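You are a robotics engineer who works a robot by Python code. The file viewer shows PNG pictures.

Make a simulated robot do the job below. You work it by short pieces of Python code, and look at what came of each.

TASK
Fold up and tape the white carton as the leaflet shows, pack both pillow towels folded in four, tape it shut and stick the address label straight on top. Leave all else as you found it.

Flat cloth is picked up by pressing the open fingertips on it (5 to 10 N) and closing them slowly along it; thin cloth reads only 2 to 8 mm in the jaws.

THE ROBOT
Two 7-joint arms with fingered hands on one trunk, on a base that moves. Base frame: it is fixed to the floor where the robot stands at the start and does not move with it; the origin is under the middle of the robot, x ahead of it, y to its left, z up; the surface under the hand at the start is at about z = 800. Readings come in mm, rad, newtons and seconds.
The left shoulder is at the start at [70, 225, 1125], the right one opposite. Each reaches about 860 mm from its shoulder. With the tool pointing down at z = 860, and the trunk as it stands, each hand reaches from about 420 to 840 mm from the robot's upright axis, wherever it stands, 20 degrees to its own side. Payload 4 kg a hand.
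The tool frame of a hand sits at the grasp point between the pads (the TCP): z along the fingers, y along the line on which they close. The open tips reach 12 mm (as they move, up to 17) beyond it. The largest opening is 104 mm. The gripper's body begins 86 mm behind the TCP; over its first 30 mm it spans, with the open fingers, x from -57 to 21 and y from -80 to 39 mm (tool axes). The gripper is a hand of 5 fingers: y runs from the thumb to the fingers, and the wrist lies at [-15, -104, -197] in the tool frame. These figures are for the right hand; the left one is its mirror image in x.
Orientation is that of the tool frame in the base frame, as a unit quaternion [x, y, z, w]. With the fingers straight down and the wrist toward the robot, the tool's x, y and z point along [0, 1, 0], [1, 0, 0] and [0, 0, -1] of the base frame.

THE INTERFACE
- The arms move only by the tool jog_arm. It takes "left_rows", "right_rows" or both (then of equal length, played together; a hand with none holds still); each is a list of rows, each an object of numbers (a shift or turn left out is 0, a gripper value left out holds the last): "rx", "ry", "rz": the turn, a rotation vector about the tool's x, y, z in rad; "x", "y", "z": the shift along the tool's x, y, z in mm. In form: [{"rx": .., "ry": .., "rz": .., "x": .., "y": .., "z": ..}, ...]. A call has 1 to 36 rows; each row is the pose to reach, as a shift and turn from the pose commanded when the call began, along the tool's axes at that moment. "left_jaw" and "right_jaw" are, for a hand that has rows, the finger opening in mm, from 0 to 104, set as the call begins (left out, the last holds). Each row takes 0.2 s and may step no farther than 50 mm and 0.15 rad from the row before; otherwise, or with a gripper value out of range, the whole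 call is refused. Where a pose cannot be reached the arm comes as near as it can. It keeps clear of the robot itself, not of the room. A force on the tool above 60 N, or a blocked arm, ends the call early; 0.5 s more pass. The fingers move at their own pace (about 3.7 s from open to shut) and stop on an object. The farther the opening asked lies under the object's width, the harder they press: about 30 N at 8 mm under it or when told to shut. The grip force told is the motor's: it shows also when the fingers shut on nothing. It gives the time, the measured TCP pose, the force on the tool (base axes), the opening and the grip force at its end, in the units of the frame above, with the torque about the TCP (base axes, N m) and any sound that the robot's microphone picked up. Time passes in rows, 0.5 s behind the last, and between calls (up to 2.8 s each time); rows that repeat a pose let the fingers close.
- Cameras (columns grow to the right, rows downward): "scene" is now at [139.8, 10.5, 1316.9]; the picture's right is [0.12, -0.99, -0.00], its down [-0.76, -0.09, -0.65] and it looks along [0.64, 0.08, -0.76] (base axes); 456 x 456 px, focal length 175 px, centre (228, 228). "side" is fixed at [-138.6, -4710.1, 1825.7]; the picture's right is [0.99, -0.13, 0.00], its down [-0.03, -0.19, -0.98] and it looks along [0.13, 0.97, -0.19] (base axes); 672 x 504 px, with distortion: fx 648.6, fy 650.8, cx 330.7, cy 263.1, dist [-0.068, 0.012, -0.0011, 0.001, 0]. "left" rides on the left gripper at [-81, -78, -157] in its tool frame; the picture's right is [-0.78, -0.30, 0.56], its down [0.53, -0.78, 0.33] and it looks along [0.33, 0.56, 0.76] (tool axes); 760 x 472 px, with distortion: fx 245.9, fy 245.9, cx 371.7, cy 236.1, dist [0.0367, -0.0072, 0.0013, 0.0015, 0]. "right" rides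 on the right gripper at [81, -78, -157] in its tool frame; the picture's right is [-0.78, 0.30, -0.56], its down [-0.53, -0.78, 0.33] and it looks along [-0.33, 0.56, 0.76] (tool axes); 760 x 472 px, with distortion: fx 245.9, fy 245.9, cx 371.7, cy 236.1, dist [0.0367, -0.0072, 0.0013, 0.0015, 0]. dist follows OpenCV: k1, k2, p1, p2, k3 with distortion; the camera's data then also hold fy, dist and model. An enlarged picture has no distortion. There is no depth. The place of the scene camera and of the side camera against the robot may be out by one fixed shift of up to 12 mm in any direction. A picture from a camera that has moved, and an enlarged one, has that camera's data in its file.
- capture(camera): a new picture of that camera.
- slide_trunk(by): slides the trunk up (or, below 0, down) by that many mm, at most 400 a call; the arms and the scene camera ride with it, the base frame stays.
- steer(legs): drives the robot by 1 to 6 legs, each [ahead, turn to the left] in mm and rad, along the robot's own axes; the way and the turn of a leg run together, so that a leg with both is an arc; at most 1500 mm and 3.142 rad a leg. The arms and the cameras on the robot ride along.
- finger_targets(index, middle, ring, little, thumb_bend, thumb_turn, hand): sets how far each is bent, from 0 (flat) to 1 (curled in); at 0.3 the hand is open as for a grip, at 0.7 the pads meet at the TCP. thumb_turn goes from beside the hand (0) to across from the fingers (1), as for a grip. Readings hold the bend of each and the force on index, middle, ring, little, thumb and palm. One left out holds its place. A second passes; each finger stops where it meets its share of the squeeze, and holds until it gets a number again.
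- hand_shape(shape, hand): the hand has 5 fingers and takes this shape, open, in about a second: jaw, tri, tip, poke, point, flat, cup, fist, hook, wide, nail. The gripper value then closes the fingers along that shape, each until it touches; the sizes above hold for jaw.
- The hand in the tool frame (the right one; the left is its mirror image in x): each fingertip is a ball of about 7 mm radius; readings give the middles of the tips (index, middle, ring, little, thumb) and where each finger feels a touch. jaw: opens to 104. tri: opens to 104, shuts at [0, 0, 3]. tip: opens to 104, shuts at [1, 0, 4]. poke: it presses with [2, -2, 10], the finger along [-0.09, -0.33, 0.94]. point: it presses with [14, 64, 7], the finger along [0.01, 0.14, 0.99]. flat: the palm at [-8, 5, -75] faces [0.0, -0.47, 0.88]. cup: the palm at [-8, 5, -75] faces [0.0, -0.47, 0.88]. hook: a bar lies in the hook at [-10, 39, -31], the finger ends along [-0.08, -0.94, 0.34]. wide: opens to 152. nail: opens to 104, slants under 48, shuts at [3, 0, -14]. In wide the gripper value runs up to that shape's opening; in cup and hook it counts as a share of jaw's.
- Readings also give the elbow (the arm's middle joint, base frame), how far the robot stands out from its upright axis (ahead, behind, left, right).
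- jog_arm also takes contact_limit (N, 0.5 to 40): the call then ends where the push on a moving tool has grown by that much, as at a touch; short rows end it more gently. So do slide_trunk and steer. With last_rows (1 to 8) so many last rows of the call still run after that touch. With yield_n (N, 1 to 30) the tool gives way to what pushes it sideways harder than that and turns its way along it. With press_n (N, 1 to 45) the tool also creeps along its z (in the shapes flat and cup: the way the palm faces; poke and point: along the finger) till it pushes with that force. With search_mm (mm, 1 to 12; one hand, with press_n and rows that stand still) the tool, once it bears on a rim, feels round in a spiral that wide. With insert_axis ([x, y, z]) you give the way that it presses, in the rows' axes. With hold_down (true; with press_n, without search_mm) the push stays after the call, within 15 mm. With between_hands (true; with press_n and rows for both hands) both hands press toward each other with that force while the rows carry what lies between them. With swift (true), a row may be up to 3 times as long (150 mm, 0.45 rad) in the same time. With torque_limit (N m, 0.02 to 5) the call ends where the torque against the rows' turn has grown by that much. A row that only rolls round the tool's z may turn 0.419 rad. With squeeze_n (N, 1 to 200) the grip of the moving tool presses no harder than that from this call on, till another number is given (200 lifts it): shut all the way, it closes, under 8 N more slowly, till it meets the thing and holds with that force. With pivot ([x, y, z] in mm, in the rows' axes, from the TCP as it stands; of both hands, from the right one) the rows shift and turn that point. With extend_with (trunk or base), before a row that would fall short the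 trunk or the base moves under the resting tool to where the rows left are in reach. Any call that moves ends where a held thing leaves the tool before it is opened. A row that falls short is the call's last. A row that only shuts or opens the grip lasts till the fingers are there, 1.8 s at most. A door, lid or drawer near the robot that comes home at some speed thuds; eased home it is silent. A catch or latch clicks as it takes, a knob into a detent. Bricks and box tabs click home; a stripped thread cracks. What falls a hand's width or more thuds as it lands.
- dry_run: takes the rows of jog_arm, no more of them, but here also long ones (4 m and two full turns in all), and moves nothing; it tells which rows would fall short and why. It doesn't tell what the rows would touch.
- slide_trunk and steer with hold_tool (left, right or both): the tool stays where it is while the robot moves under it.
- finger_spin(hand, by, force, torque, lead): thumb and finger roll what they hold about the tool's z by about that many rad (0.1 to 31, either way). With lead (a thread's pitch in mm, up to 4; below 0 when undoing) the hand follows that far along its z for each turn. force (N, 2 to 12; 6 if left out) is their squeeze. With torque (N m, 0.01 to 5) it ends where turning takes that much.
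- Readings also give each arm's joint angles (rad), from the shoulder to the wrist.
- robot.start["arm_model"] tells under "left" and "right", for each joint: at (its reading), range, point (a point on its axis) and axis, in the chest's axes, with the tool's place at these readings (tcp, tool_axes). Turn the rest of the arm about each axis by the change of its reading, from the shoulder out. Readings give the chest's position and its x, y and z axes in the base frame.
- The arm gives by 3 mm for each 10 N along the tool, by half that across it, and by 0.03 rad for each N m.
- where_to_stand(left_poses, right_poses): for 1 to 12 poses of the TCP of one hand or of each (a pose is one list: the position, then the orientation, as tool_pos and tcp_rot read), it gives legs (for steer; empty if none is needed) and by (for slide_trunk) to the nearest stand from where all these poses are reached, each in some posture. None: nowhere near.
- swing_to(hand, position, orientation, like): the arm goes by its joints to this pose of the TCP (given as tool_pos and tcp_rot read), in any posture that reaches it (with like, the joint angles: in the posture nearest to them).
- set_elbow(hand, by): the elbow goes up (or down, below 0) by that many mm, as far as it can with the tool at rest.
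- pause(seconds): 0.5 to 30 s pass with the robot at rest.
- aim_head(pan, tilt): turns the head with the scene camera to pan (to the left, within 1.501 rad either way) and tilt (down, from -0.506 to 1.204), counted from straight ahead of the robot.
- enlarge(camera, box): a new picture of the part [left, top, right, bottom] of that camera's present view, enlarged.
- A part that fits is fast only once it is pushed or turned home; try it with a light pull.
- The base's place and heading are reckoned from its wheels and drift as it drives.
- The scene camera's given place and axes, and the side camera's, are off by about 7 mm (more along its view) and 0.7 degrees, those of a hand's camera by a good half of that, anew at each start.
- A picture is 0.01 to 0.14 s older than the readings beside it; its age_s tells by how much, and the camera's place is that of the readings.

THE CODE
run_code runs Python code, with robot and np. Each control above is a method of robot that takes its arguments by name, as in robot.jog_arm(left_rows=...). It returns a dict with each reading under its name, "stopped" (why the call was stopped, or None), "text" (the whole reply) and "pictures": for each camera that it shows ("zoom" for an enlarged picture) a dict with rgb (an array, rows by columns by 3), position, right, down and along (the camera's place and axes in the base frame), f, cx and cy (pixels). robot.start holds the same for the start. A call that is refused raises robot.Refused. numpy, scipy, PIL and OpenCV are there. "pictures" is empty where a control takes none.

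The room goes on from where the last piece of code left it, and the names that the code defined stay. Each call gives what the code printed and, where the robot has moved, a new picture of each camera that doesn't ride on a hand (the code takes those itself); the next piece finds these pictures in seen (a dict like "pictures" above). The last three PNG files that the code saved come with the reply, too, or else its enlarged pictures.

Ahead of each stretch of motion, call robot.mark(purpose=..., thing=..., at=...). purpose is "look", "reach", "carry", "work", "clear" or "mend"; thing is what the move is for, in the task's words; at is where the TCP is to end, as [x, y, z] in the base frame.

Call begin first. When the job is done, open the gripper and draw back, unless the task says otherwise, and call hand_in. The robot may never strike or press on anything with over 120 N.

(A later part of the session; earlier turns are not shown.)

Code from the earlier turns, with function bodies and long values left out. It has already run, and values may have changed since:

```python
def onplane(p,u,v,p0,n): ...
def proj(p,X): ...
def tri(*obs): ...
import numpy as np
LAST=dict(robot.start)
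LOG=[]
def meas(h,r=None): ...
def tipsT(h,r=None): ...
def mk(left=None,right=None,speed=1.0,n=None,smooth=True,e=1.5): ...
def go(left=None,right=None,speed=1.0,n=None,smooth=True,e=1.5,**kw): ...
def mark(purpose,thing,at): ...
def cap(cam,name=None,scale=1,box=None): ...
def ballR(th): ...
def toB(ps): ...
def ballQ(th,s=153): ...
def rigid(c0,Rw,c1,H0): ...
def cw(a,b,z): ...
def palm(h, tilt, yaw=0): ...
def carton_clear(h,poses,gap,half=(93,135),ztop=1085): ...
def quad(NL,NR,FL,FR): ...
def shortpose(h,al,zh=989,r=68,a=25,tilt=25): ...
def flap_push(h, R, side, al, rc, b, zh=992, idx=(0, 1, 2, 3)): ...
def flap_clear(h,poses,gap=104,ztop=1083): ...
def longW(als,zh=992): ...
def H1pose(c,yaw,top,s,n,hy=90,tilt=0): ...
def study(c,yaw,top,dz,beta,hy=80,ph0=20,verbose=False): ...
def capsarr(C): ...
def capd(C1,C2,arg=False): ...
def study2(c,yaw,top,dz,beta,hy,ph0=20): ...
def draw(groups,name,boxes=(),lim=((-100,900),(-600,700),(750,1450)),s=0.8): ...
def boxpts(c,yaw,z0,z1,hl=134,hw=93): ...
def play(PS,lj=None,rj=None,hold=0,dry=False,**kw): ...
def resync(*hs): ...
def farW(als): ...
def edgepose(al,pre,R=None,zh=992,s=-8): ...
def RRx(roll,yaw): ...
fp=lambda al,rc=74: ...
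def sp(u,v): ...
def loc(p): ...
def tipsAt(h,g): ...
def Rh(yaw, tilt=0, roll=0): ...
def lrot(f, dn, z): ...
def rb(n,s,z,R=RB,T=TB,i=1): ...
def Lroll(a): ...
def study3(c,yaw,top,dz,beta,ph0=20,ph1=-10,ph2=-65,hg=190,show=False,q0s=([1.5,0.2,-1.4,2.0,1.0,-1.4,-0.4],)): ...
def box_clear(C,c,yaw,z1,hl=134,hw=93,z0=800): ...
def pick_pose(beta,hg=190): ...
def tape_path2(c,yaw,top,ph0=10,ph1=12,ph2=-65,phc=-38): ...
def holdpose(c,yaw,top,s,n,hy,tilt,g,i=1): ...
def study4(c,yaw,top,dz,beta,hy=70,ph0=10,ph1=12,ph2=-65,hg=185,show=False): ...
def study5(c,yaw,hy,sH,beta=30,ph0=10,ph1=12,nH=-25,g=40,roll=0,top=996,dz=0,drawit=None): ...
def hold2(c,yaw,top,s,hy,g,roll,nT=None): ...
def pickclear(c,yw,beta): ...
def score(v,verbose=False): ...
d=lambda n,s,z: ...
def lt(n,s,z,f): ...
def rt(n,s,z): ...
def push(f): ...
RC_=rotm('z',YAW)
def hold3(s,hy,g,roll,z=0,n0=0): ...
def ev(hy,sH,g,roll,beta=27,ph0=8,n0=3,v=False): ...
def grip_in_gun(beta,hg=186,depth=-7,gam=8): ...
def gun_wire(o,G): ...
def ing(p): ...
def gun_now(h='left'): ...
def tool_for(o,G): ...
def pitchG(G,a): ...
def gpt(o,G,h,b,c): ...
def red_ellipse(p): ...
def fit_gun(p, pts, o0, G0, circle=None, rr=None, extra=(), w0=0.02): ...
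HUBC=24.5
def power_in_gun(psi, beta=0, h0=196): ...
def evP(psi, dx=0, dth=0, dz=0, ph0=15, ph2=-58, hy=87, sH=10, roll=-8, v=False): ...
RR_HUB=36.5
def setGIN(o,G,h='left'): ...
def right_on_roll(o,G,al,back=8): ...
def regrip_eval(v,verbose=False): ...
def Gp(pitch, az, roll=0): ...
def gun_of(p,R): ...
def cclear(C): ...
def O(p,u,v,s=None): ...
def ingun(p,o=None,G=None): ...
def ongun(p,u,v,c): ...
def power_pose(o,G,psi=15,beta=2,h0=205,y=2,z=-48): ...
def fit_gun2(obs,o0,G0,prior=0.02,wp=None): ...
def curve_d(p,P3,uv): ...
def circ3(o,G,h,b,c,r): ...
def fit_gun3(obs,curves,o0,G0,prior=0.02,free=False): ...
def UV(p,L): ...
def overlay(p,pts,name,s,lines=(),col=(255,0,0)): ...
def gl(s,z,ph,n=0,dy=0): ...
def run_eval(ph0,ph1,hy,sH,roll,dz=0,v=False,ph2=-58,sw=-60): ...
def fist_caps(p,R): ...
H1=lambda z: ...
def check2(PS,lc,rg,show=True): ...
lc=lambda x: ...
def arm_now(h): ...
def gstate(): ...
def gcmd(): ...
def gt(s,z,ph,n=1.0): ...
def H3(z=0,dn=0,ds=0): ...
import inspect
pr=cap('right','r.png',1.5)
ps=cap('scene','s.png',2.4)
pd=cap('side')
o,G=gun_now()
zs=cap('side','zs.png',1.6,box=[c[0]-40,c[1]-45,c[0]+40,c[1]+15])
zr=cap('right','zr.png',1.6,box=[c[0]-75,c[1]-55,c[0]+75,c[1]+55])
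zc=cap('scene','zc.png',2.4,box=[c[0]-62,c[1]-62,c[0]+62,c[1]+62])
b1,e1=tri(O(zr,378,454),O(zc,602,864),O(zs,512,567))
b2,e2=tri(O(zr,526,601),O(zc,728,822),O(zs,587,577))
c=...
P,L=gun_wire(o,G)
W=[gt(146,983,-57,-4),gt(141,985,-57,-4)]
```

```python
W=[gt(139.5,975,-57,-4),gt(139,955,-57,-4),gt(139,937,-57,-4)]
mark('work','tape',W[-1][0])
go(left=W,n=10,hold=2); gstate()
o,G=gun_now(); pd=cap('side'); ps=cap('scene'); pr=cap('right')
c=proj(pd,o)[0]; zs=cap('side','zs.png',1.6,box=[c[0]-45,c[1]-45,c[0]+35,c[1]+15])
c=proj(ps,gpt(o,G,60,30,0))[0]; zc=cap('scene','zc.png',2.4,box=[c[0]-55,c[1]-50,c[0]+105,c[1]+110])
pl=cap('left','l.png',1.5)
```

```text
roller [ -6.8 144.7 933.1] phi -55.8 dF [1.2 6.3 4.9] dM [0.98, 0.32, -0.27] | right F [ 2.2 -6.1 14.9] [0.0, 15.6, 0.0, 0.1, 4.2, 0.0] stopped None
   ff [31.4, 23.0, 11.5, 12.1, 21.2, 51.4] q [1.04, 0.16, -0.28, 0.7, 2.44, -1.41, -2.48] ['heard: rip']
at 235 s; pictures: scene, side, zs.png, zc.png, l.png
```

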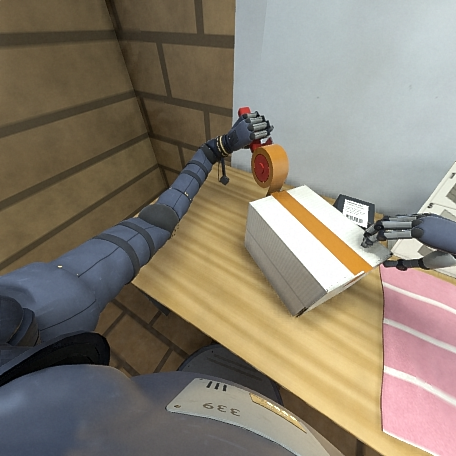

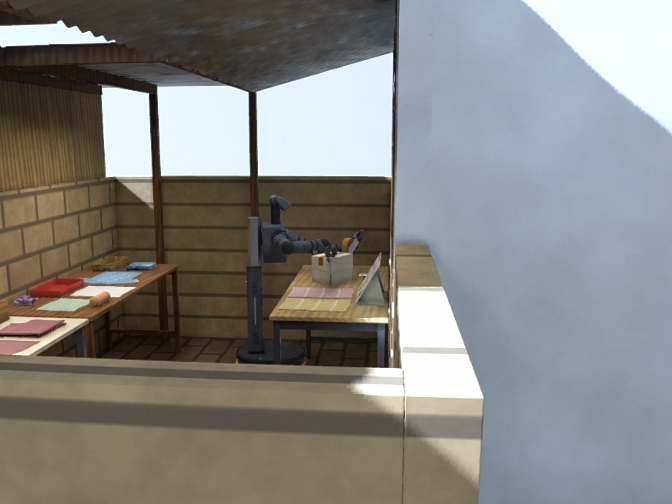

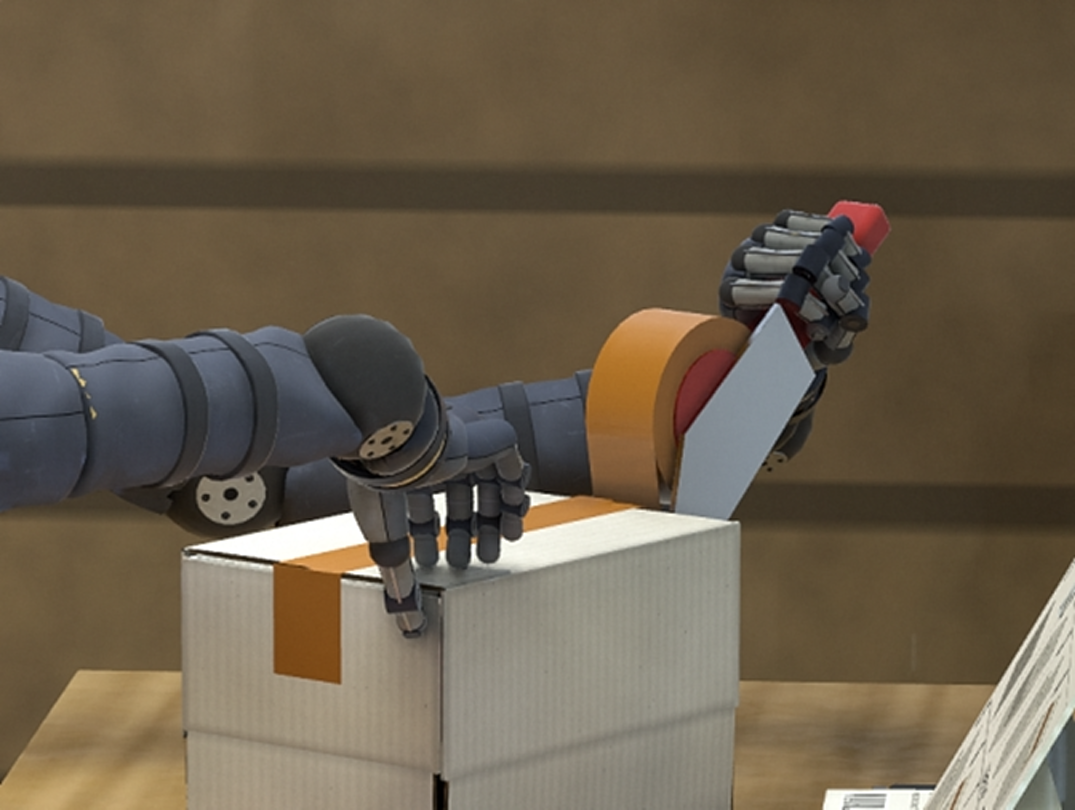

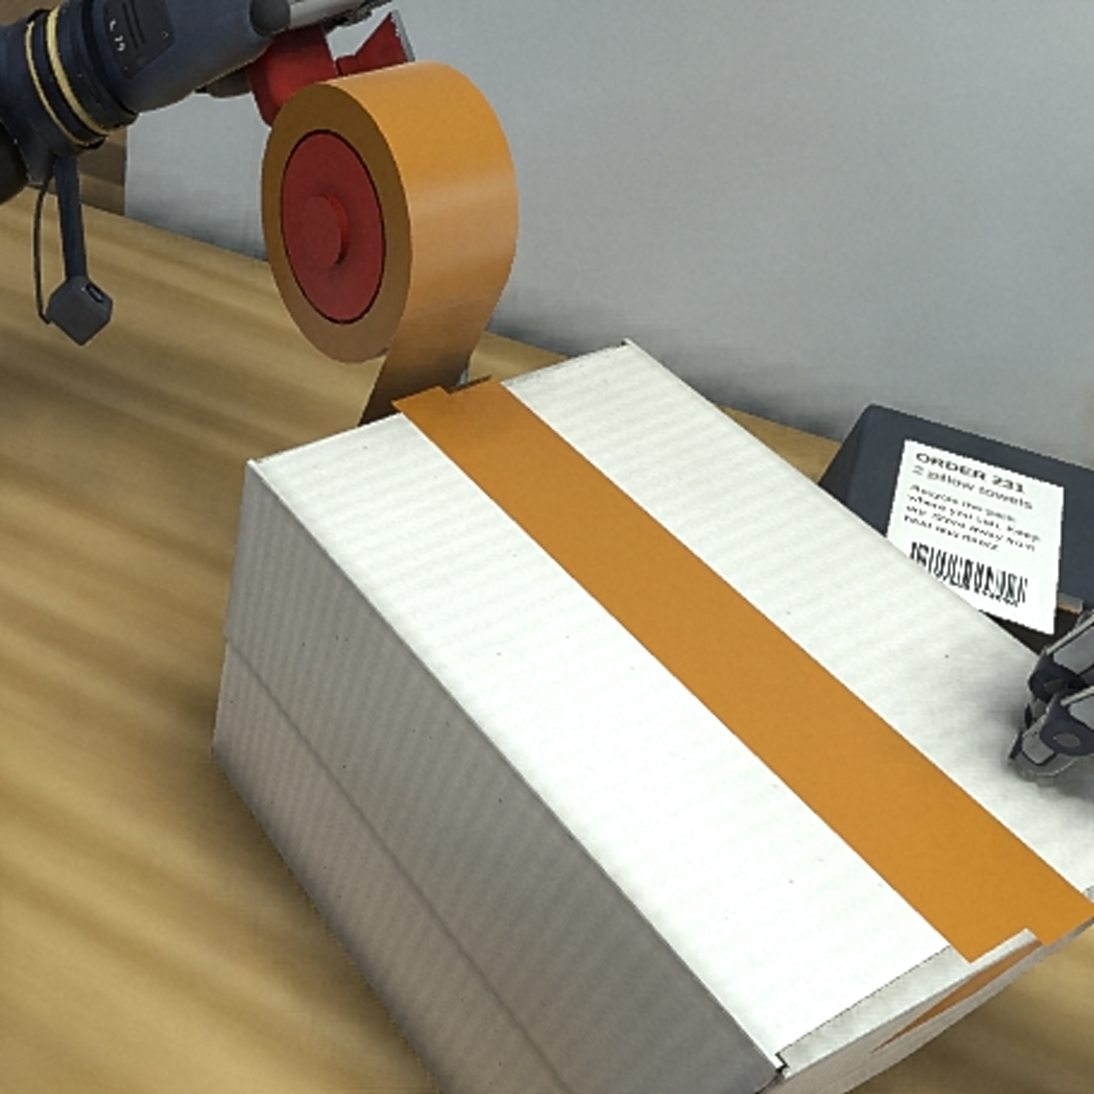

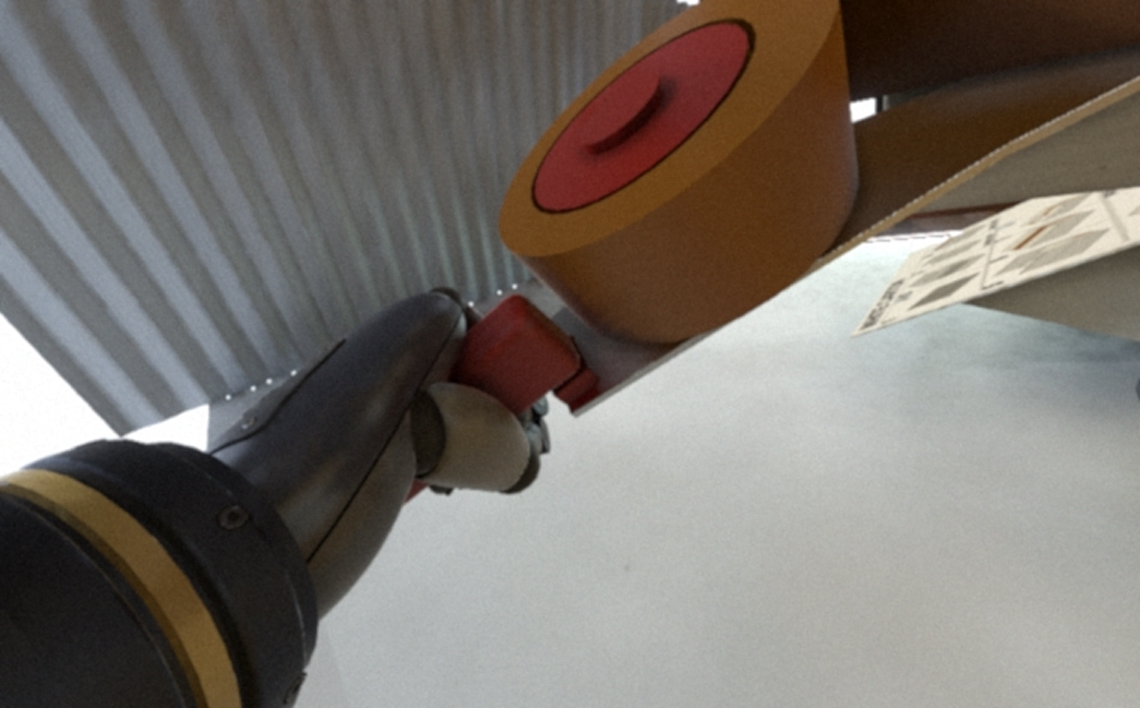

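```python
W=[gt(138,935,-50,-4),gt(136.5,934,-43,-4),gt(135,934,-37,-4)]
PS=mk(left=W,n=8); play(PS,dry=True)
mark('work','tape',W[-1][0])
play(PS,hold=2); gstate()
o,G=gun_now(); pd=cap('side'); ps=cap('scene'); pr=cap('right')
c=proj(pd,o)[0]; zs=cap('side','zs.png',1.6,box=[c[0]-45,c[1]-45,c[0]+35,c[1]+15])
c=proj(ps,gpt(o,G,60,30,0))[0]; zc=cap('scene','zc.png',2.4,box=[c[0]-55,c[1]-60,c[0]+85,c[1]+80])
pl=cap('left','l.png',1.5)
```

```text
dry 8 rows: every row is in reach
roller [ -7.3 148.7 934.3] phi -34.9 dF [ 3.2 14.7  9.8] dM [1.31, 0.35, -0.98] | right F [ 2.5 -7.6 14.9] [0.0, 12.7, 0.1, 0.1, 6.5, 0.1] stopped None
   ff [30.6, 23.0, 10.5, 11.3, 27.0, 50.0] q [1.05, 0.23, -0.41, 1.03, 2.31, -1.31, -2.48] []
at 238 s; pictures: scene, side, zs.png, zc.png, l.png
```

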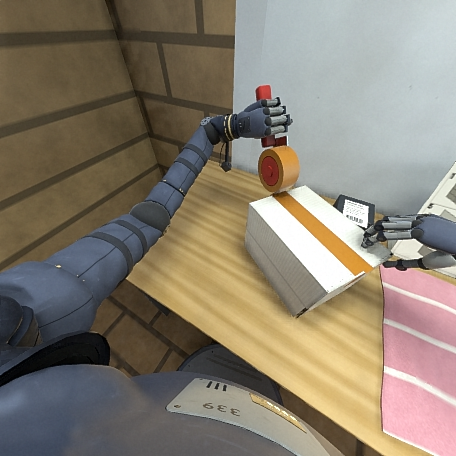

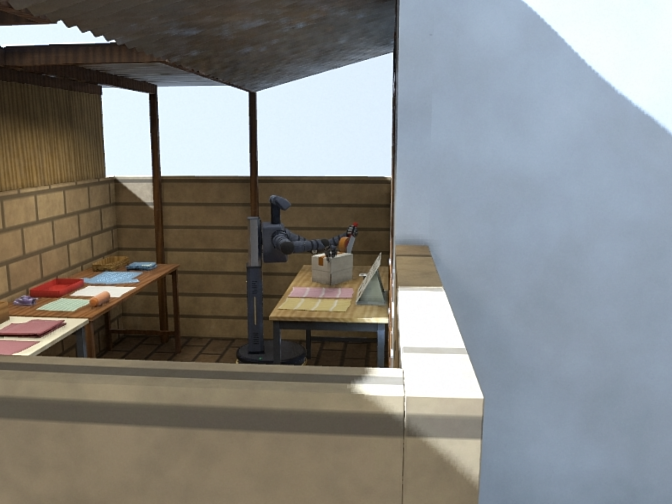

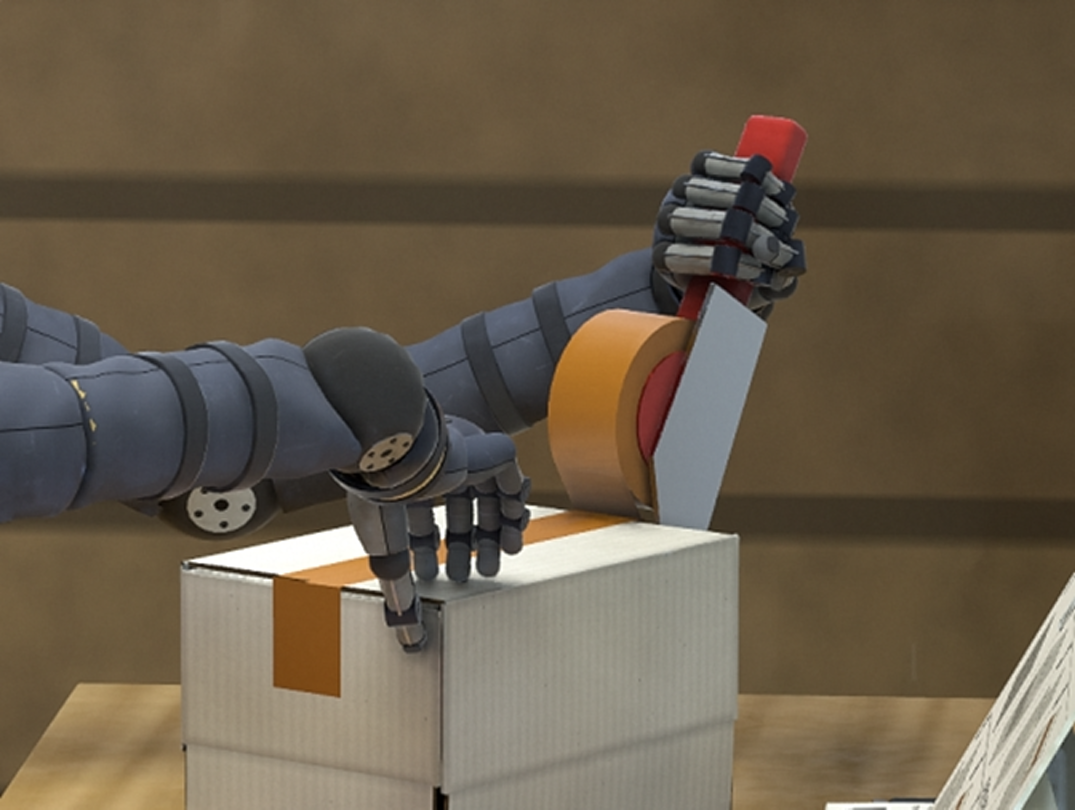

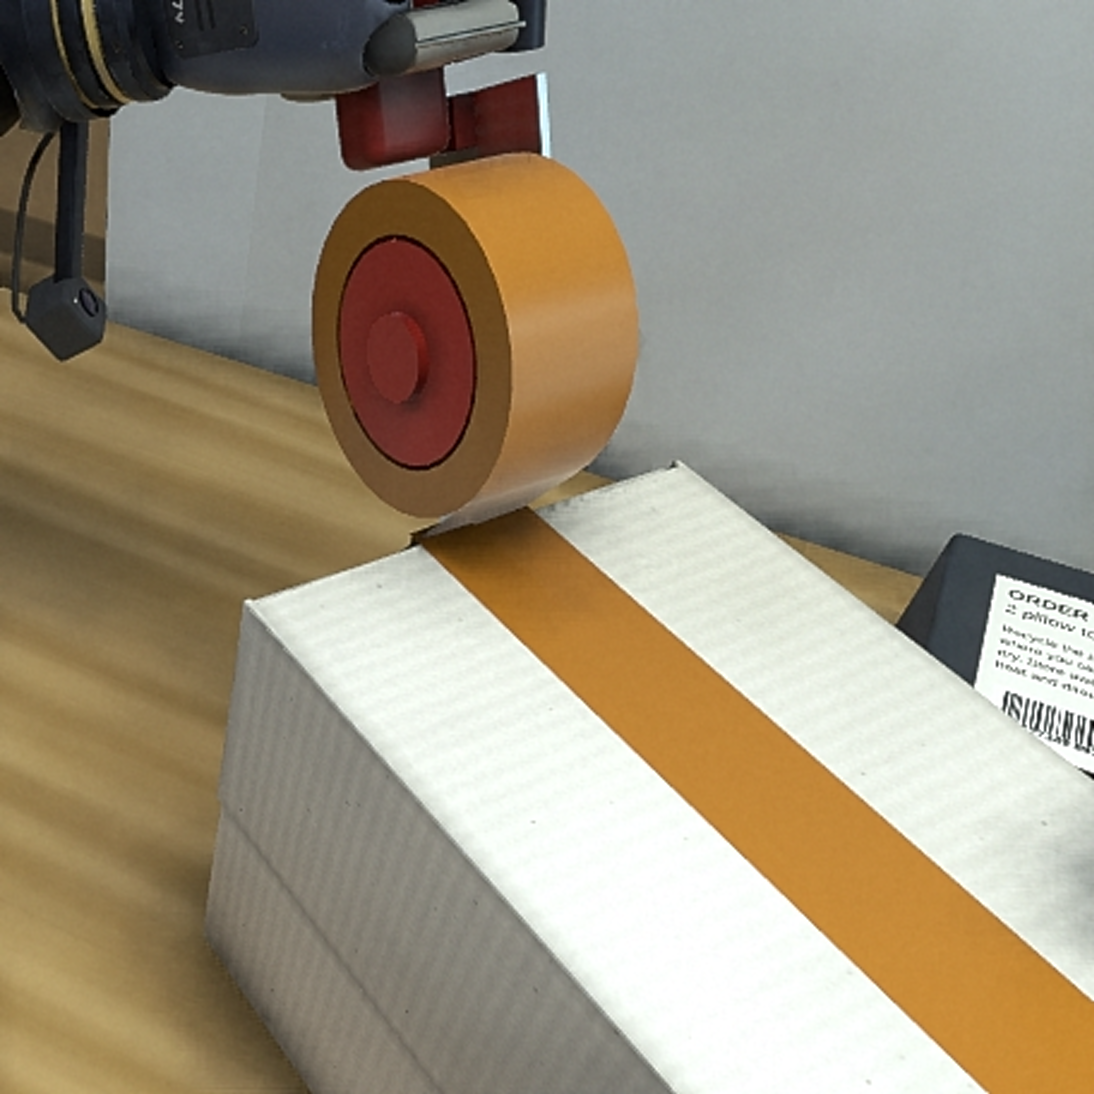

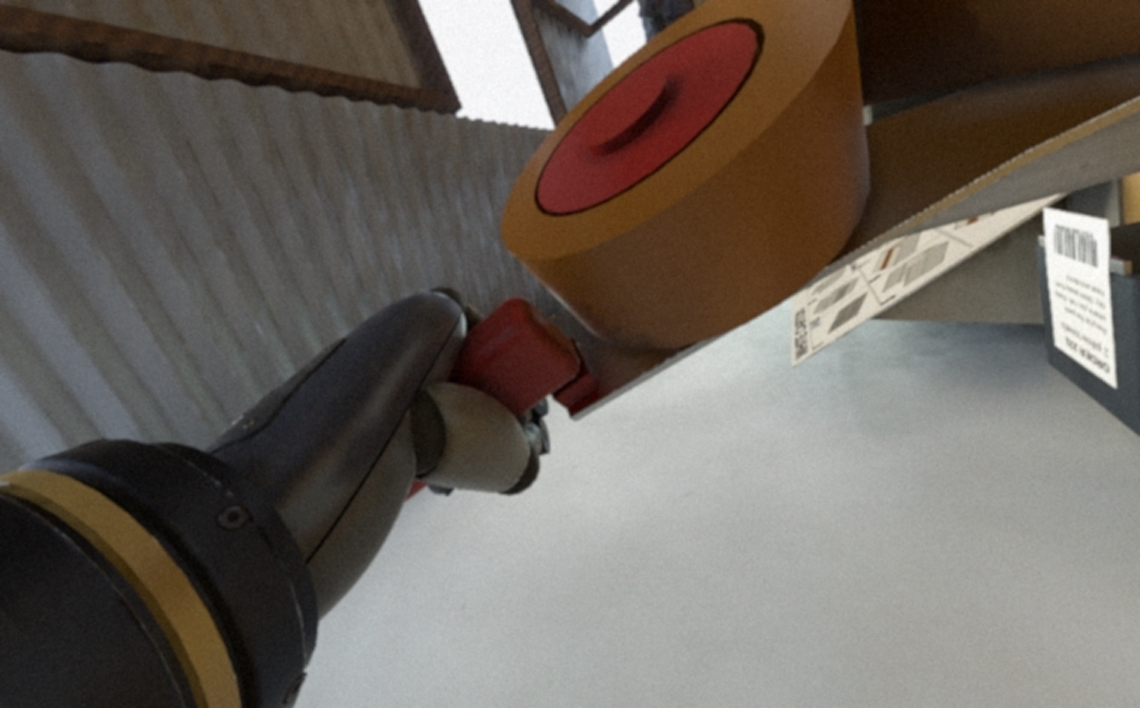

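```python
c=proj(pr,gpt(o,G,70,50,0))[0]
zr=cap('right','zr.png',1.6,box=[c[0]-60,c[1]-40,c[0]+60,c[1]+40]); zr['S']=1.6; zc['S']=2.4; zs['S']=1.6
P,L=gun_wire(o,G); overlay(zc,P,'a.png',2.4,L); overlay(zs,P,'b.png',1.6,L)
print(loc(meas('left')[0]).round(1)); print(LAST['text'][-400:])
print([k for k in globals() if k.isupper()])
```

```text
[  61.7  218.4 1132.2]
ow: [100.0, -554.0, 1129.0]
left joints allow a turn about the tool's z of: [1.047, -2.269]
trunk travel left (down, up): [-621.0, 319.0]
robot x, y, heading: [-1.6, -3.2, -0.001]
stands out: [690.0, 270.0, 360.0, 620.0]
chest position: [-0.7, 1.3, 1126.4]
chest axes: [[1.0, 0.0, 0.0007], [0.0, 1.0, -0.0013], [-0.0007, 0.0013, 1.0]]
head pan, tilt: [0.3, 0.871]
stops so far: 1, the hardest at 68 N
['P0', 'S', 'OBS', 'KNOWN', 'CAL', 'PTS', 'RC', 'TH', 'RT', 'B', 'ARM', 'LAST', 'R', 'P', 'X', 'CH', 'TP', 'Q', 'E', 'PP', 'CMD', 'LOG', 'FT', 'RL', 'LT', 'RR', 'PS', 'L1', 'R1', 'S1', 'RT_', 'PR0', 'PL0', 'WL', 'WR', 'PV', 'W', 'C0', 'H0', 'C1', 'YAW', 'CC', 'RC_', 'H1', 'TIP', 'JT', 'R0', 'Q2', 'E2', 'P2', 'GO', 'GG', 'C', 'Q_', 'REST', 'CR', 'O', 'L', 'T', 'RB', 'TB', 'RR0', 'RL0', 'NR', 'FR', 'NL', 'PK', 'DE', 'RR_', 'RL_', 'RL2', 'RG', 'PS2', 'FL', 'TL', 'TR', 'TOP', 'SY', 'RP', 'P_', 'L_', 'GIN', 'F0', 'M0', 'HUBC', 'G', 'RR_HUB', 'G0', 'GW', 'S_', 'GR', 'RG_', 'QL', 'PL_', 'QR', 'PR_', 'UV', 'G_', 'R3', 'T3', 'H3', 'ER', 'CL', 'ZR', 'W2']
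at 238 s; pictures: zr.png, a.png, b.png
```

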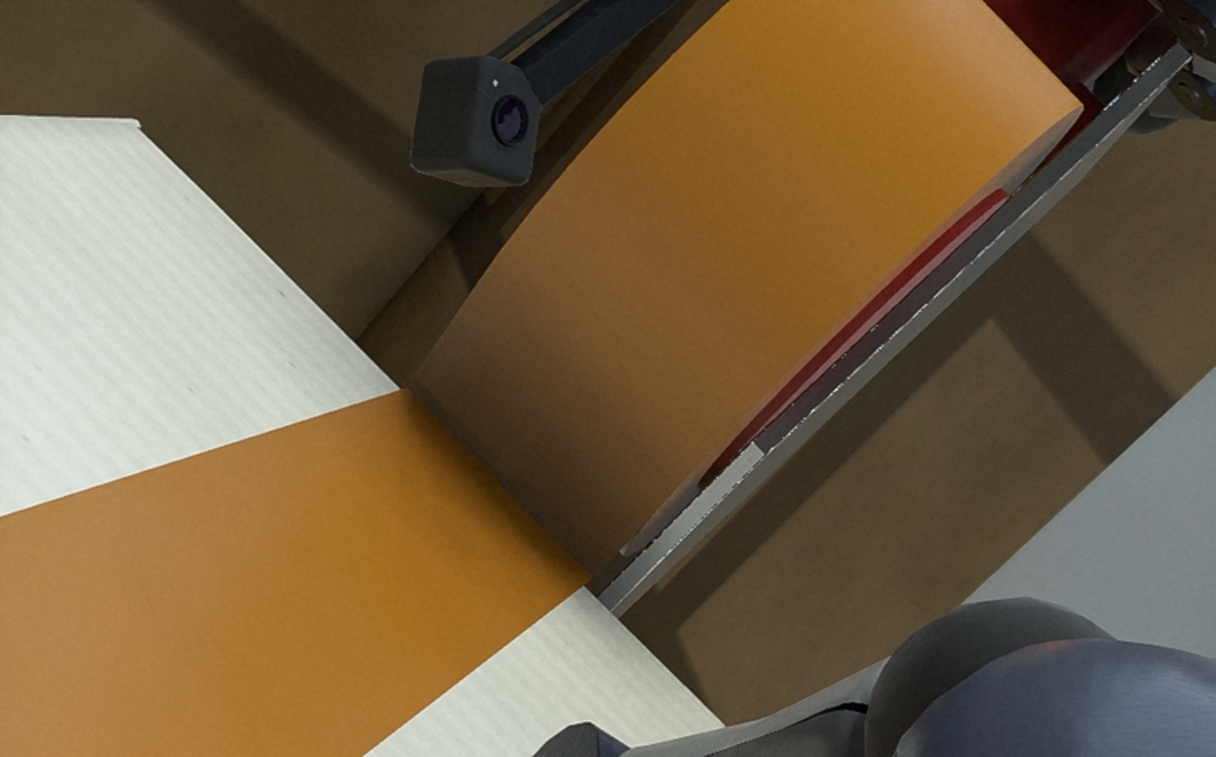

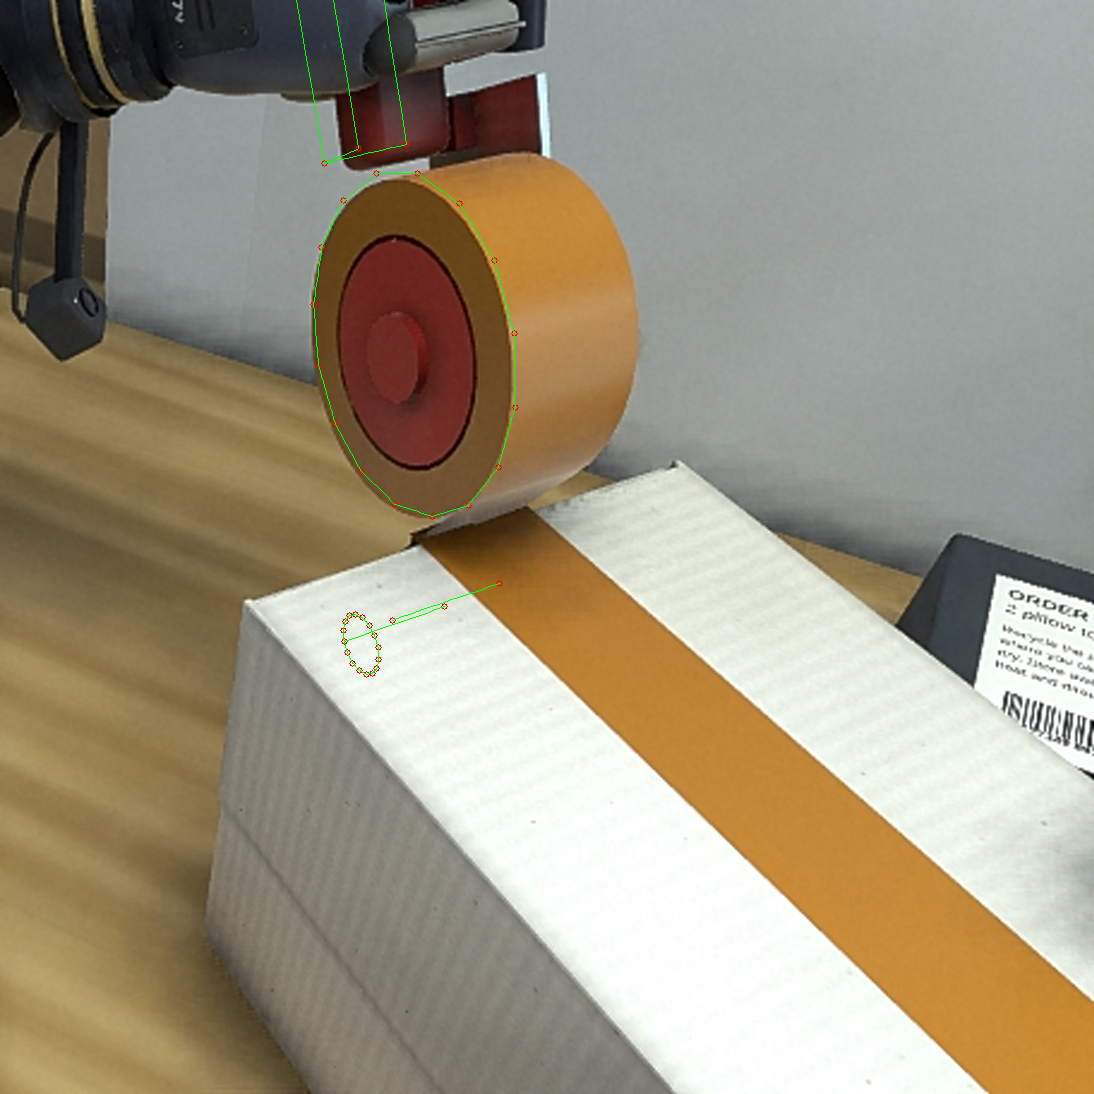

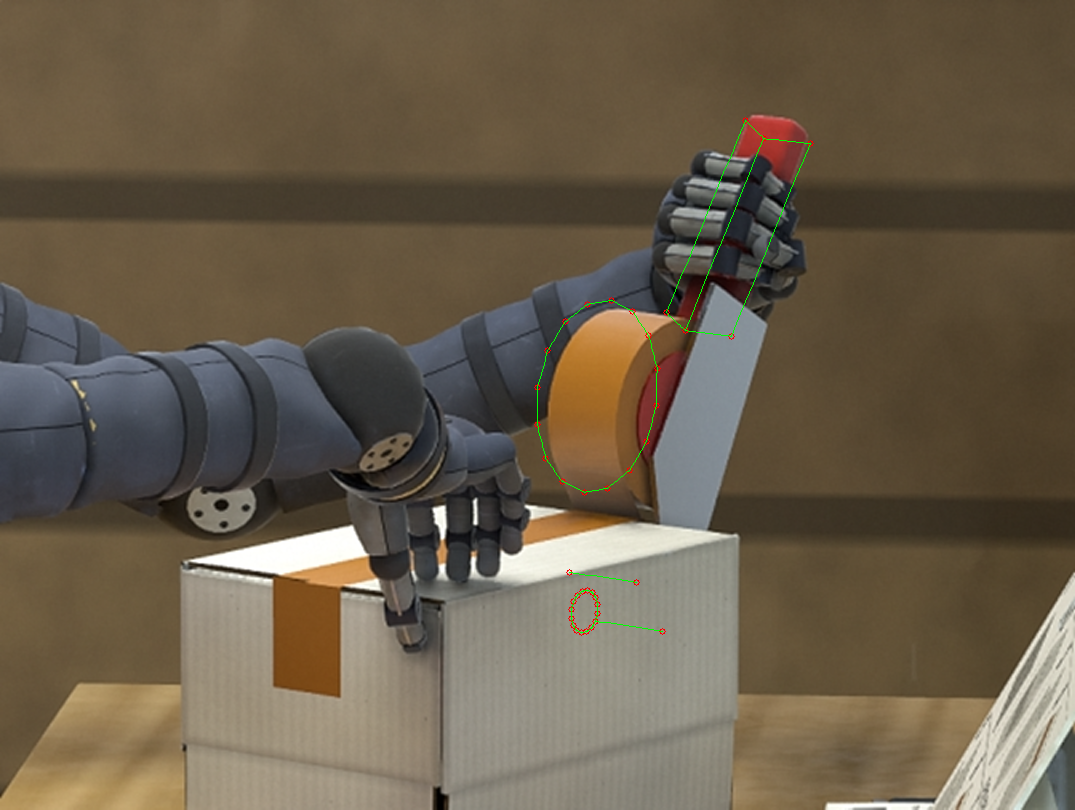

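```python
zs0=cap('side',box=[304.6,209.8,384.6,269.8]); zs0['S']=1.6
zr0=cap('right',box=[420.7-75,166.1-55,420.7+75,166.1+55]); zr0['S']=1.6
zc0=cap('scene',box=[264.4-62,155.1-62,264.4+62,155.1+62]); zc0['S']=2.4
r0=[r for r in LOG if abs(r['t']-231.4)<0.05][-1]
o0,G0_=gun_of(*meas('left',r0))
X,e=tri(O(zs0,712,312),O(zr0,950,190),O(zc0,628,232)); print('top b corner',ingun(X,o0,G0_),loc(X).round(1),e)
X1,e=tri(O(zs,714,284),O(zr,1188,48),O(zc,546,74)); print('now',ingun(X1,o,G),loc(X1).round(1),e)
X,e=tri(O(zs0,615,435),O(zr0,680,432)); print('knee',ingun(X,o0,G0_),loc(X).round(1),e)
X1,e=tri(O(zs,654,458),O(zr,765,455)); print('now',ingun(X1,o,G),loc(X1).round(1),e)
nn=RC_[:,0]
for q,oo,GG_,pts in ((zs0,o0,G0_,[(712,312),(749,381),(615,435),(593,588),(617,594)]),(zs,o,G,[(714,284),(767,322),(654,458),(660,522),(711,528)])):
    print([ingun(onplane(*O(q,*x),gpt(oo,GG_,0,0,-31),GG_[:,2]),oo,GG_).tolist() for x in pts])
X,e=tri(O(zr,139,124),O(zc,247,602)); print('farL',loc(X).round(1),e)
X,e=tri(O(zs,738,535),O(zc,676,462)); print('farR',loc(X).round(1),e)
```

```text
top b corner [179.4  75.5 -30.3] [  27.   258.4 1134.6] [2.3, 3.1, 1.7]
now [176.2  73.5 -31.9] [  24.7  189.  1121. ] [2.7, 3.3, 1.6]
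knee [ 77.3  55.2 -22.6] [  19.3  184.6 1061.1] [11.3, 11.3]
now [ 75.5  56.4 -27.9] [  20.5  145.4 1028.6] [1.5, 1.5]
[[181.5, 73.4, -31.0], [186.6, 18.4, -31.0], [75.6, 72.6, -31.0], [13.3, 13.8, -31.0], [27.8, -3.3, -31.0]]
[[177.7, 68.4, -31.0], [183.3, 13.3, -31.0], [72.7, 59.4, -31.0], [45.8, 33.8, -31.0], [64.3, -9.3, -31.0]]
farL [-100.1  131.1  996.9] [0.1, 0.1]
farR [ 87.4 134.3 992.4] [0.6, 0.6]
at 238 s; pictures: 413_zoom.png, 414_zoom.png, 415_zoom.png
```

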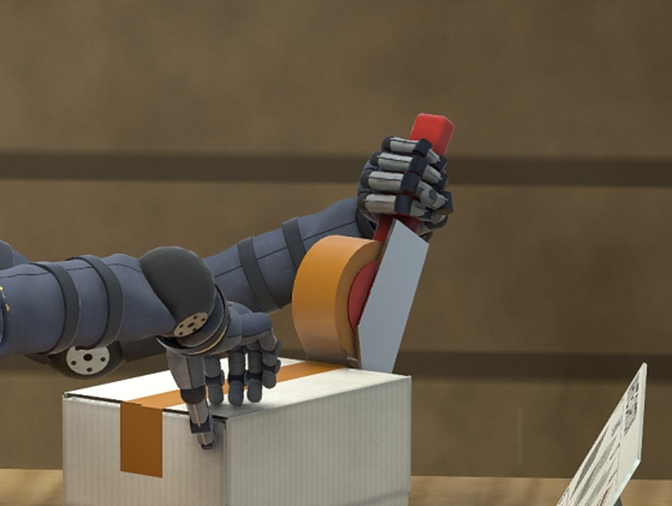

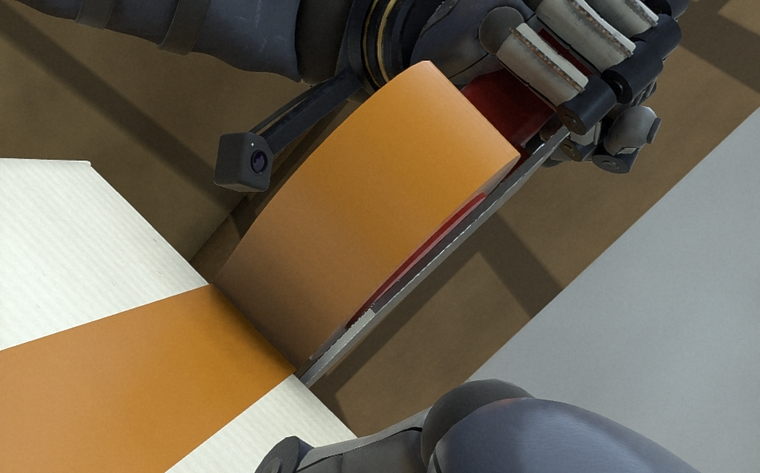

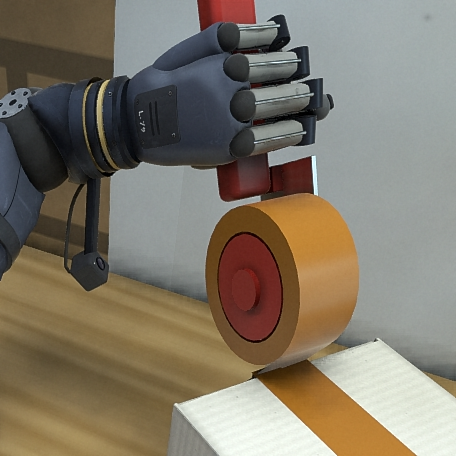

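```python
print(HUBC,RR_HUB)
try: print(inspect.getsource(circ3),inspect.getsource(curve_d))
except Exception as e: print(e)
pl=cap('left'); 
uvl,el=red_ellipse(pl); uvc,ec=red_ellipse(zc); print(el,ec)
obs=[(zs,(179.4,75.5,-30.3),(714,284)),(zr,(179.4,75.5,-30.3),(1188,48)),(zc,(179.4,75.5,-30.3),(546,74))]
```

```text
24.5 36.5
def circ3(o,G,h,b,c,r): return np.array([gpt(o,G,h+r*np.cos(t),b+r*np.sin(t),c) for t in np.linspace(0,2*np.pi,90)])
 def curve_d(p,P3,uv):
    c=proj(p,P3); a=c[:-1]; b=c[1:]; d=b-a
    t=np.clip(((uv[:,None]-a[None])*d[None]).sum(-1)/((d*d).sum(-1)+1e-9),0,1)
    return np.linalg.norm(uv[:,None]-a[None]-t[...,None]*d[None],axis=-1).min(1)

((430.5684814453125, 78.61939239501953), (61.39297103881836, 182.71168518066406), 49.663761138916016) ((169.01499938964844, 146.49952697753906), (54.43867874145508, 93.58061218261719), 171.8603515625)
at 238 s; pictures: none, as the robot has not moved
```

```python
hub=(105,60,HUBC,RR_HUB)
obs+=[(zs,(186.6,18.4,-31),(767,322)),(zs,(75.6,72.6,-31),(654,458))]
res=fit_gun3(obs,[(pl,hub,uvl[::4]),(zc,hub,uvc[::4])],o,G); of,Gf=res[:2]; print(res[2:])
l=RC_.T@Gf; print(loc(of).round(1),np.degrees(np.arctan2(l[1,0],-l[2,0])),l.round(2))
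print('blade',loc(gpt(of,Gf,12,25,26)).round(1),loc(gpt(of,Gf,12,25,-26)).round(1),'roll',loc(gpt(of,Gf,105,60,24)).round(1),loc(gpt(of,Gf,105,60,-24)).round(1))
P,L=gun_wire(of,Gf); overlay(zc,P,'a.png',2.4,L); overlay(zs,P,'b.png',1.6,L); overlay(zr,P,'c.png',1.6,L)
```

```text
(array([ 3.5, -0.8, -0.4,  3.4,  5.1, -3.6]), array([1.3, 3.8, 2.1, 2.1, 2.7]), np.float64(0.8))
[ -7.4 154.8 930.8] -33.0125928287451 [[-0.  -0.  -1. ]
 [-0.5 -0.8  0. ]
 [-0.8  0.5  0. ]]
blade [-33.3 140.7 954.8] [ 18.7 140.1 954.1] roll [ -29.8  162.  1051.8] [  18.2  161.4 1051.2]
at 238 s; pictures: a.png, b.png, c.png
```

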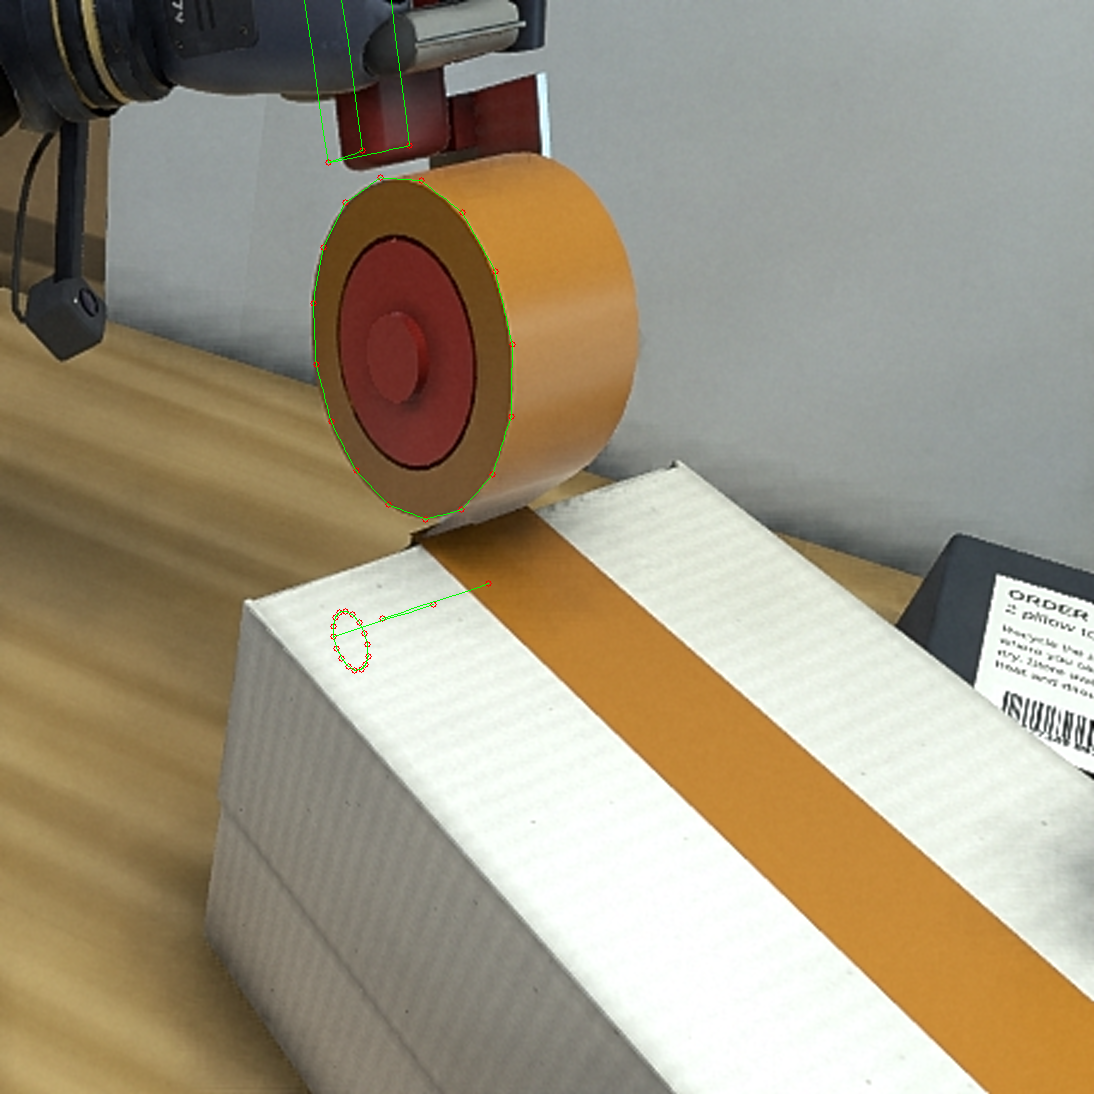

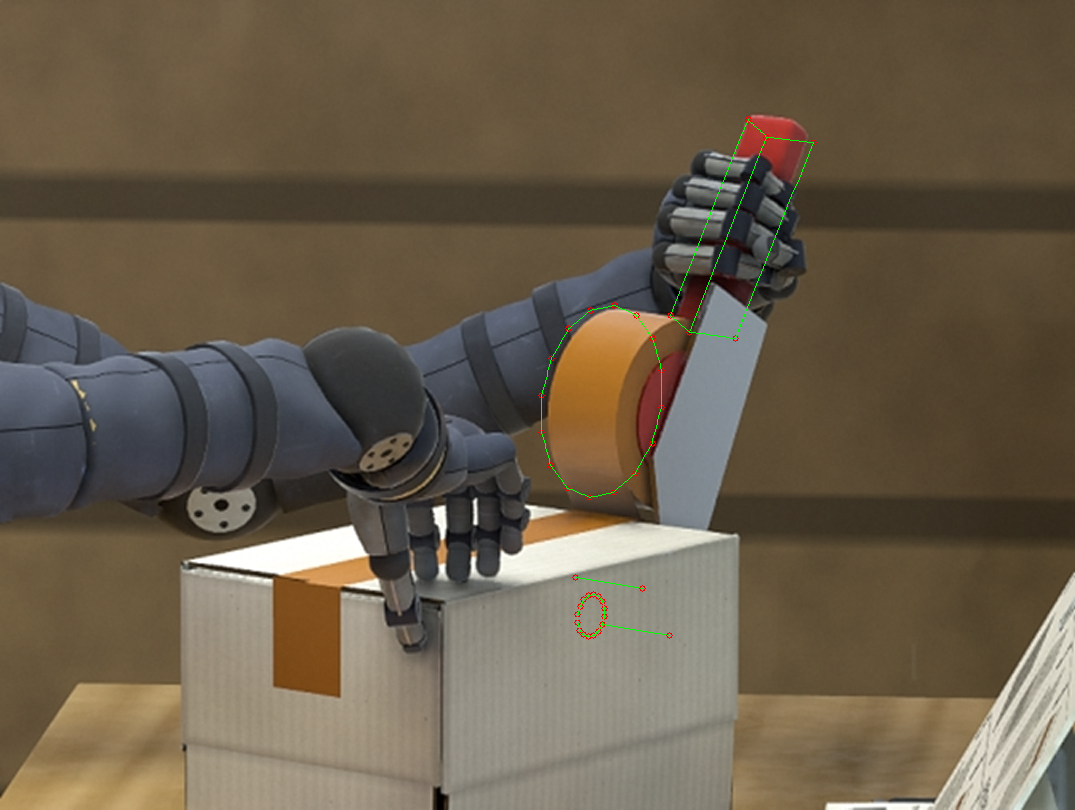

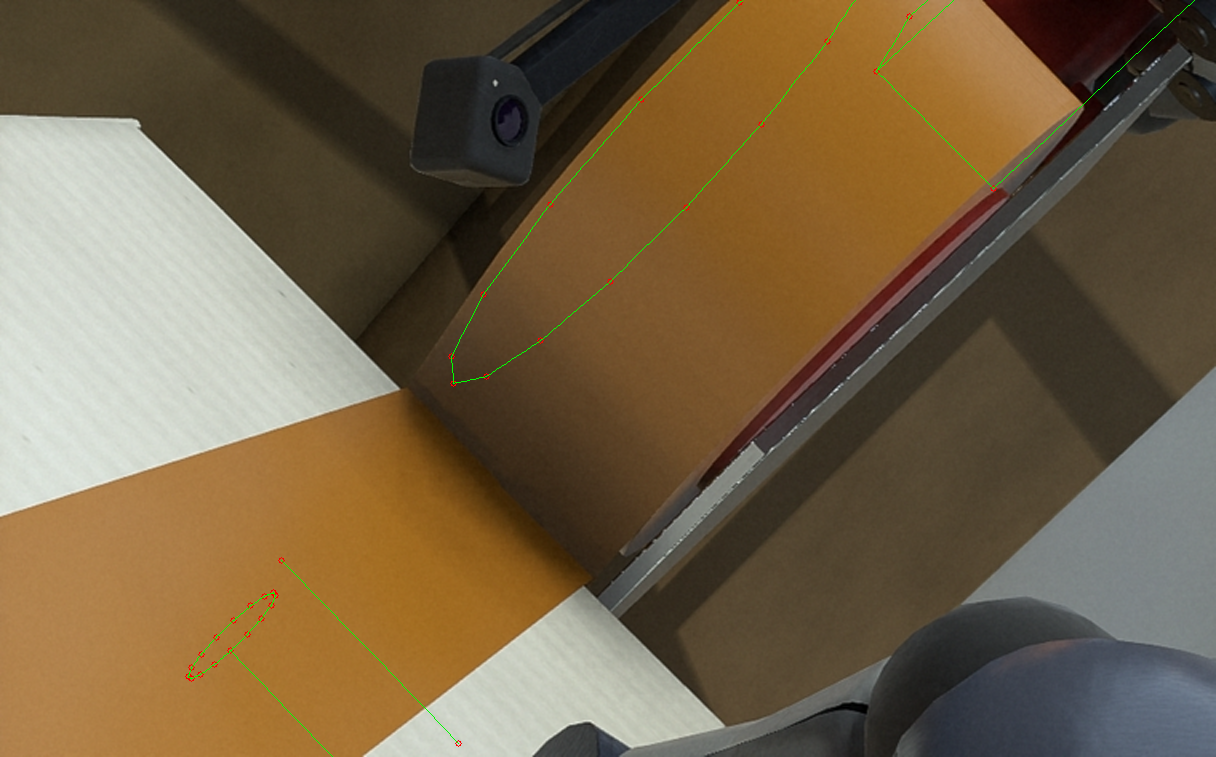

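```python
def gb(s,z,ph,n=-4):
    p=np.radians(-ph); return gt(s-(12*np.sin(p)-25*np.cos(p)),z-(12*np.cos(p)+25*np.sin(p)),ph,n)
W=[gb(120.5,960,-31),gb(119,961,-25)]
PS=mk(left=W,n=6); play(PS,dry=True)
mark('work','tape',W[-1][0])
play(PS,hold=1); gstate()
def look3(d=1):
    global o,G,pd,ps,pr,zs,zc,zr,pl
    o,G=gun_now(); pd=cap('side'); ps=cap('scene'); pr=cap('right')
    c=proj(pd,o)[0]; zs=cap('side','zs.png',1.6,box=[c[0]-45,c[1]-45,c[0]+35,c[1]+15]); zs['S']=1.6
    c=proj(ps,gpt(o,G,60,30,0))[0]; zc=cap('scene','zc.png',2.4,box=[c[0]-55,c[1]-60,c[0]+85,c[1]+80]); zc['S']=2.4
    c=proj(pr,gpt(o,G,70,50,0))[0]; zr=cap('right','zr.png',1.6,box=[c[0]-70,c[1]-45,c[0]+70,c[1]+45]); zr['S']=1.6
look3()
```

```text
dry 6 rows: every row is in reach
roller [ -9.5 151.5 942.1] phi -22.5 dF [ 3.7 12.5 10.4] dM [1.49, 0.48, -0.99] | right F [ 2.2 -8.9 14.4] [0.1, 14.1, 0.0, 0.0, 5.7, 0.1] stopped None
   ff [28.1, 23.5, 10.7, 13.6, 30.7, 48.7] q [1.09, 0.27, -0.5, 1.2, 2.22, -1.26, -2.45] []
at 239 s; pictures: scene, side, zs.png, zc.png, zr.png
```

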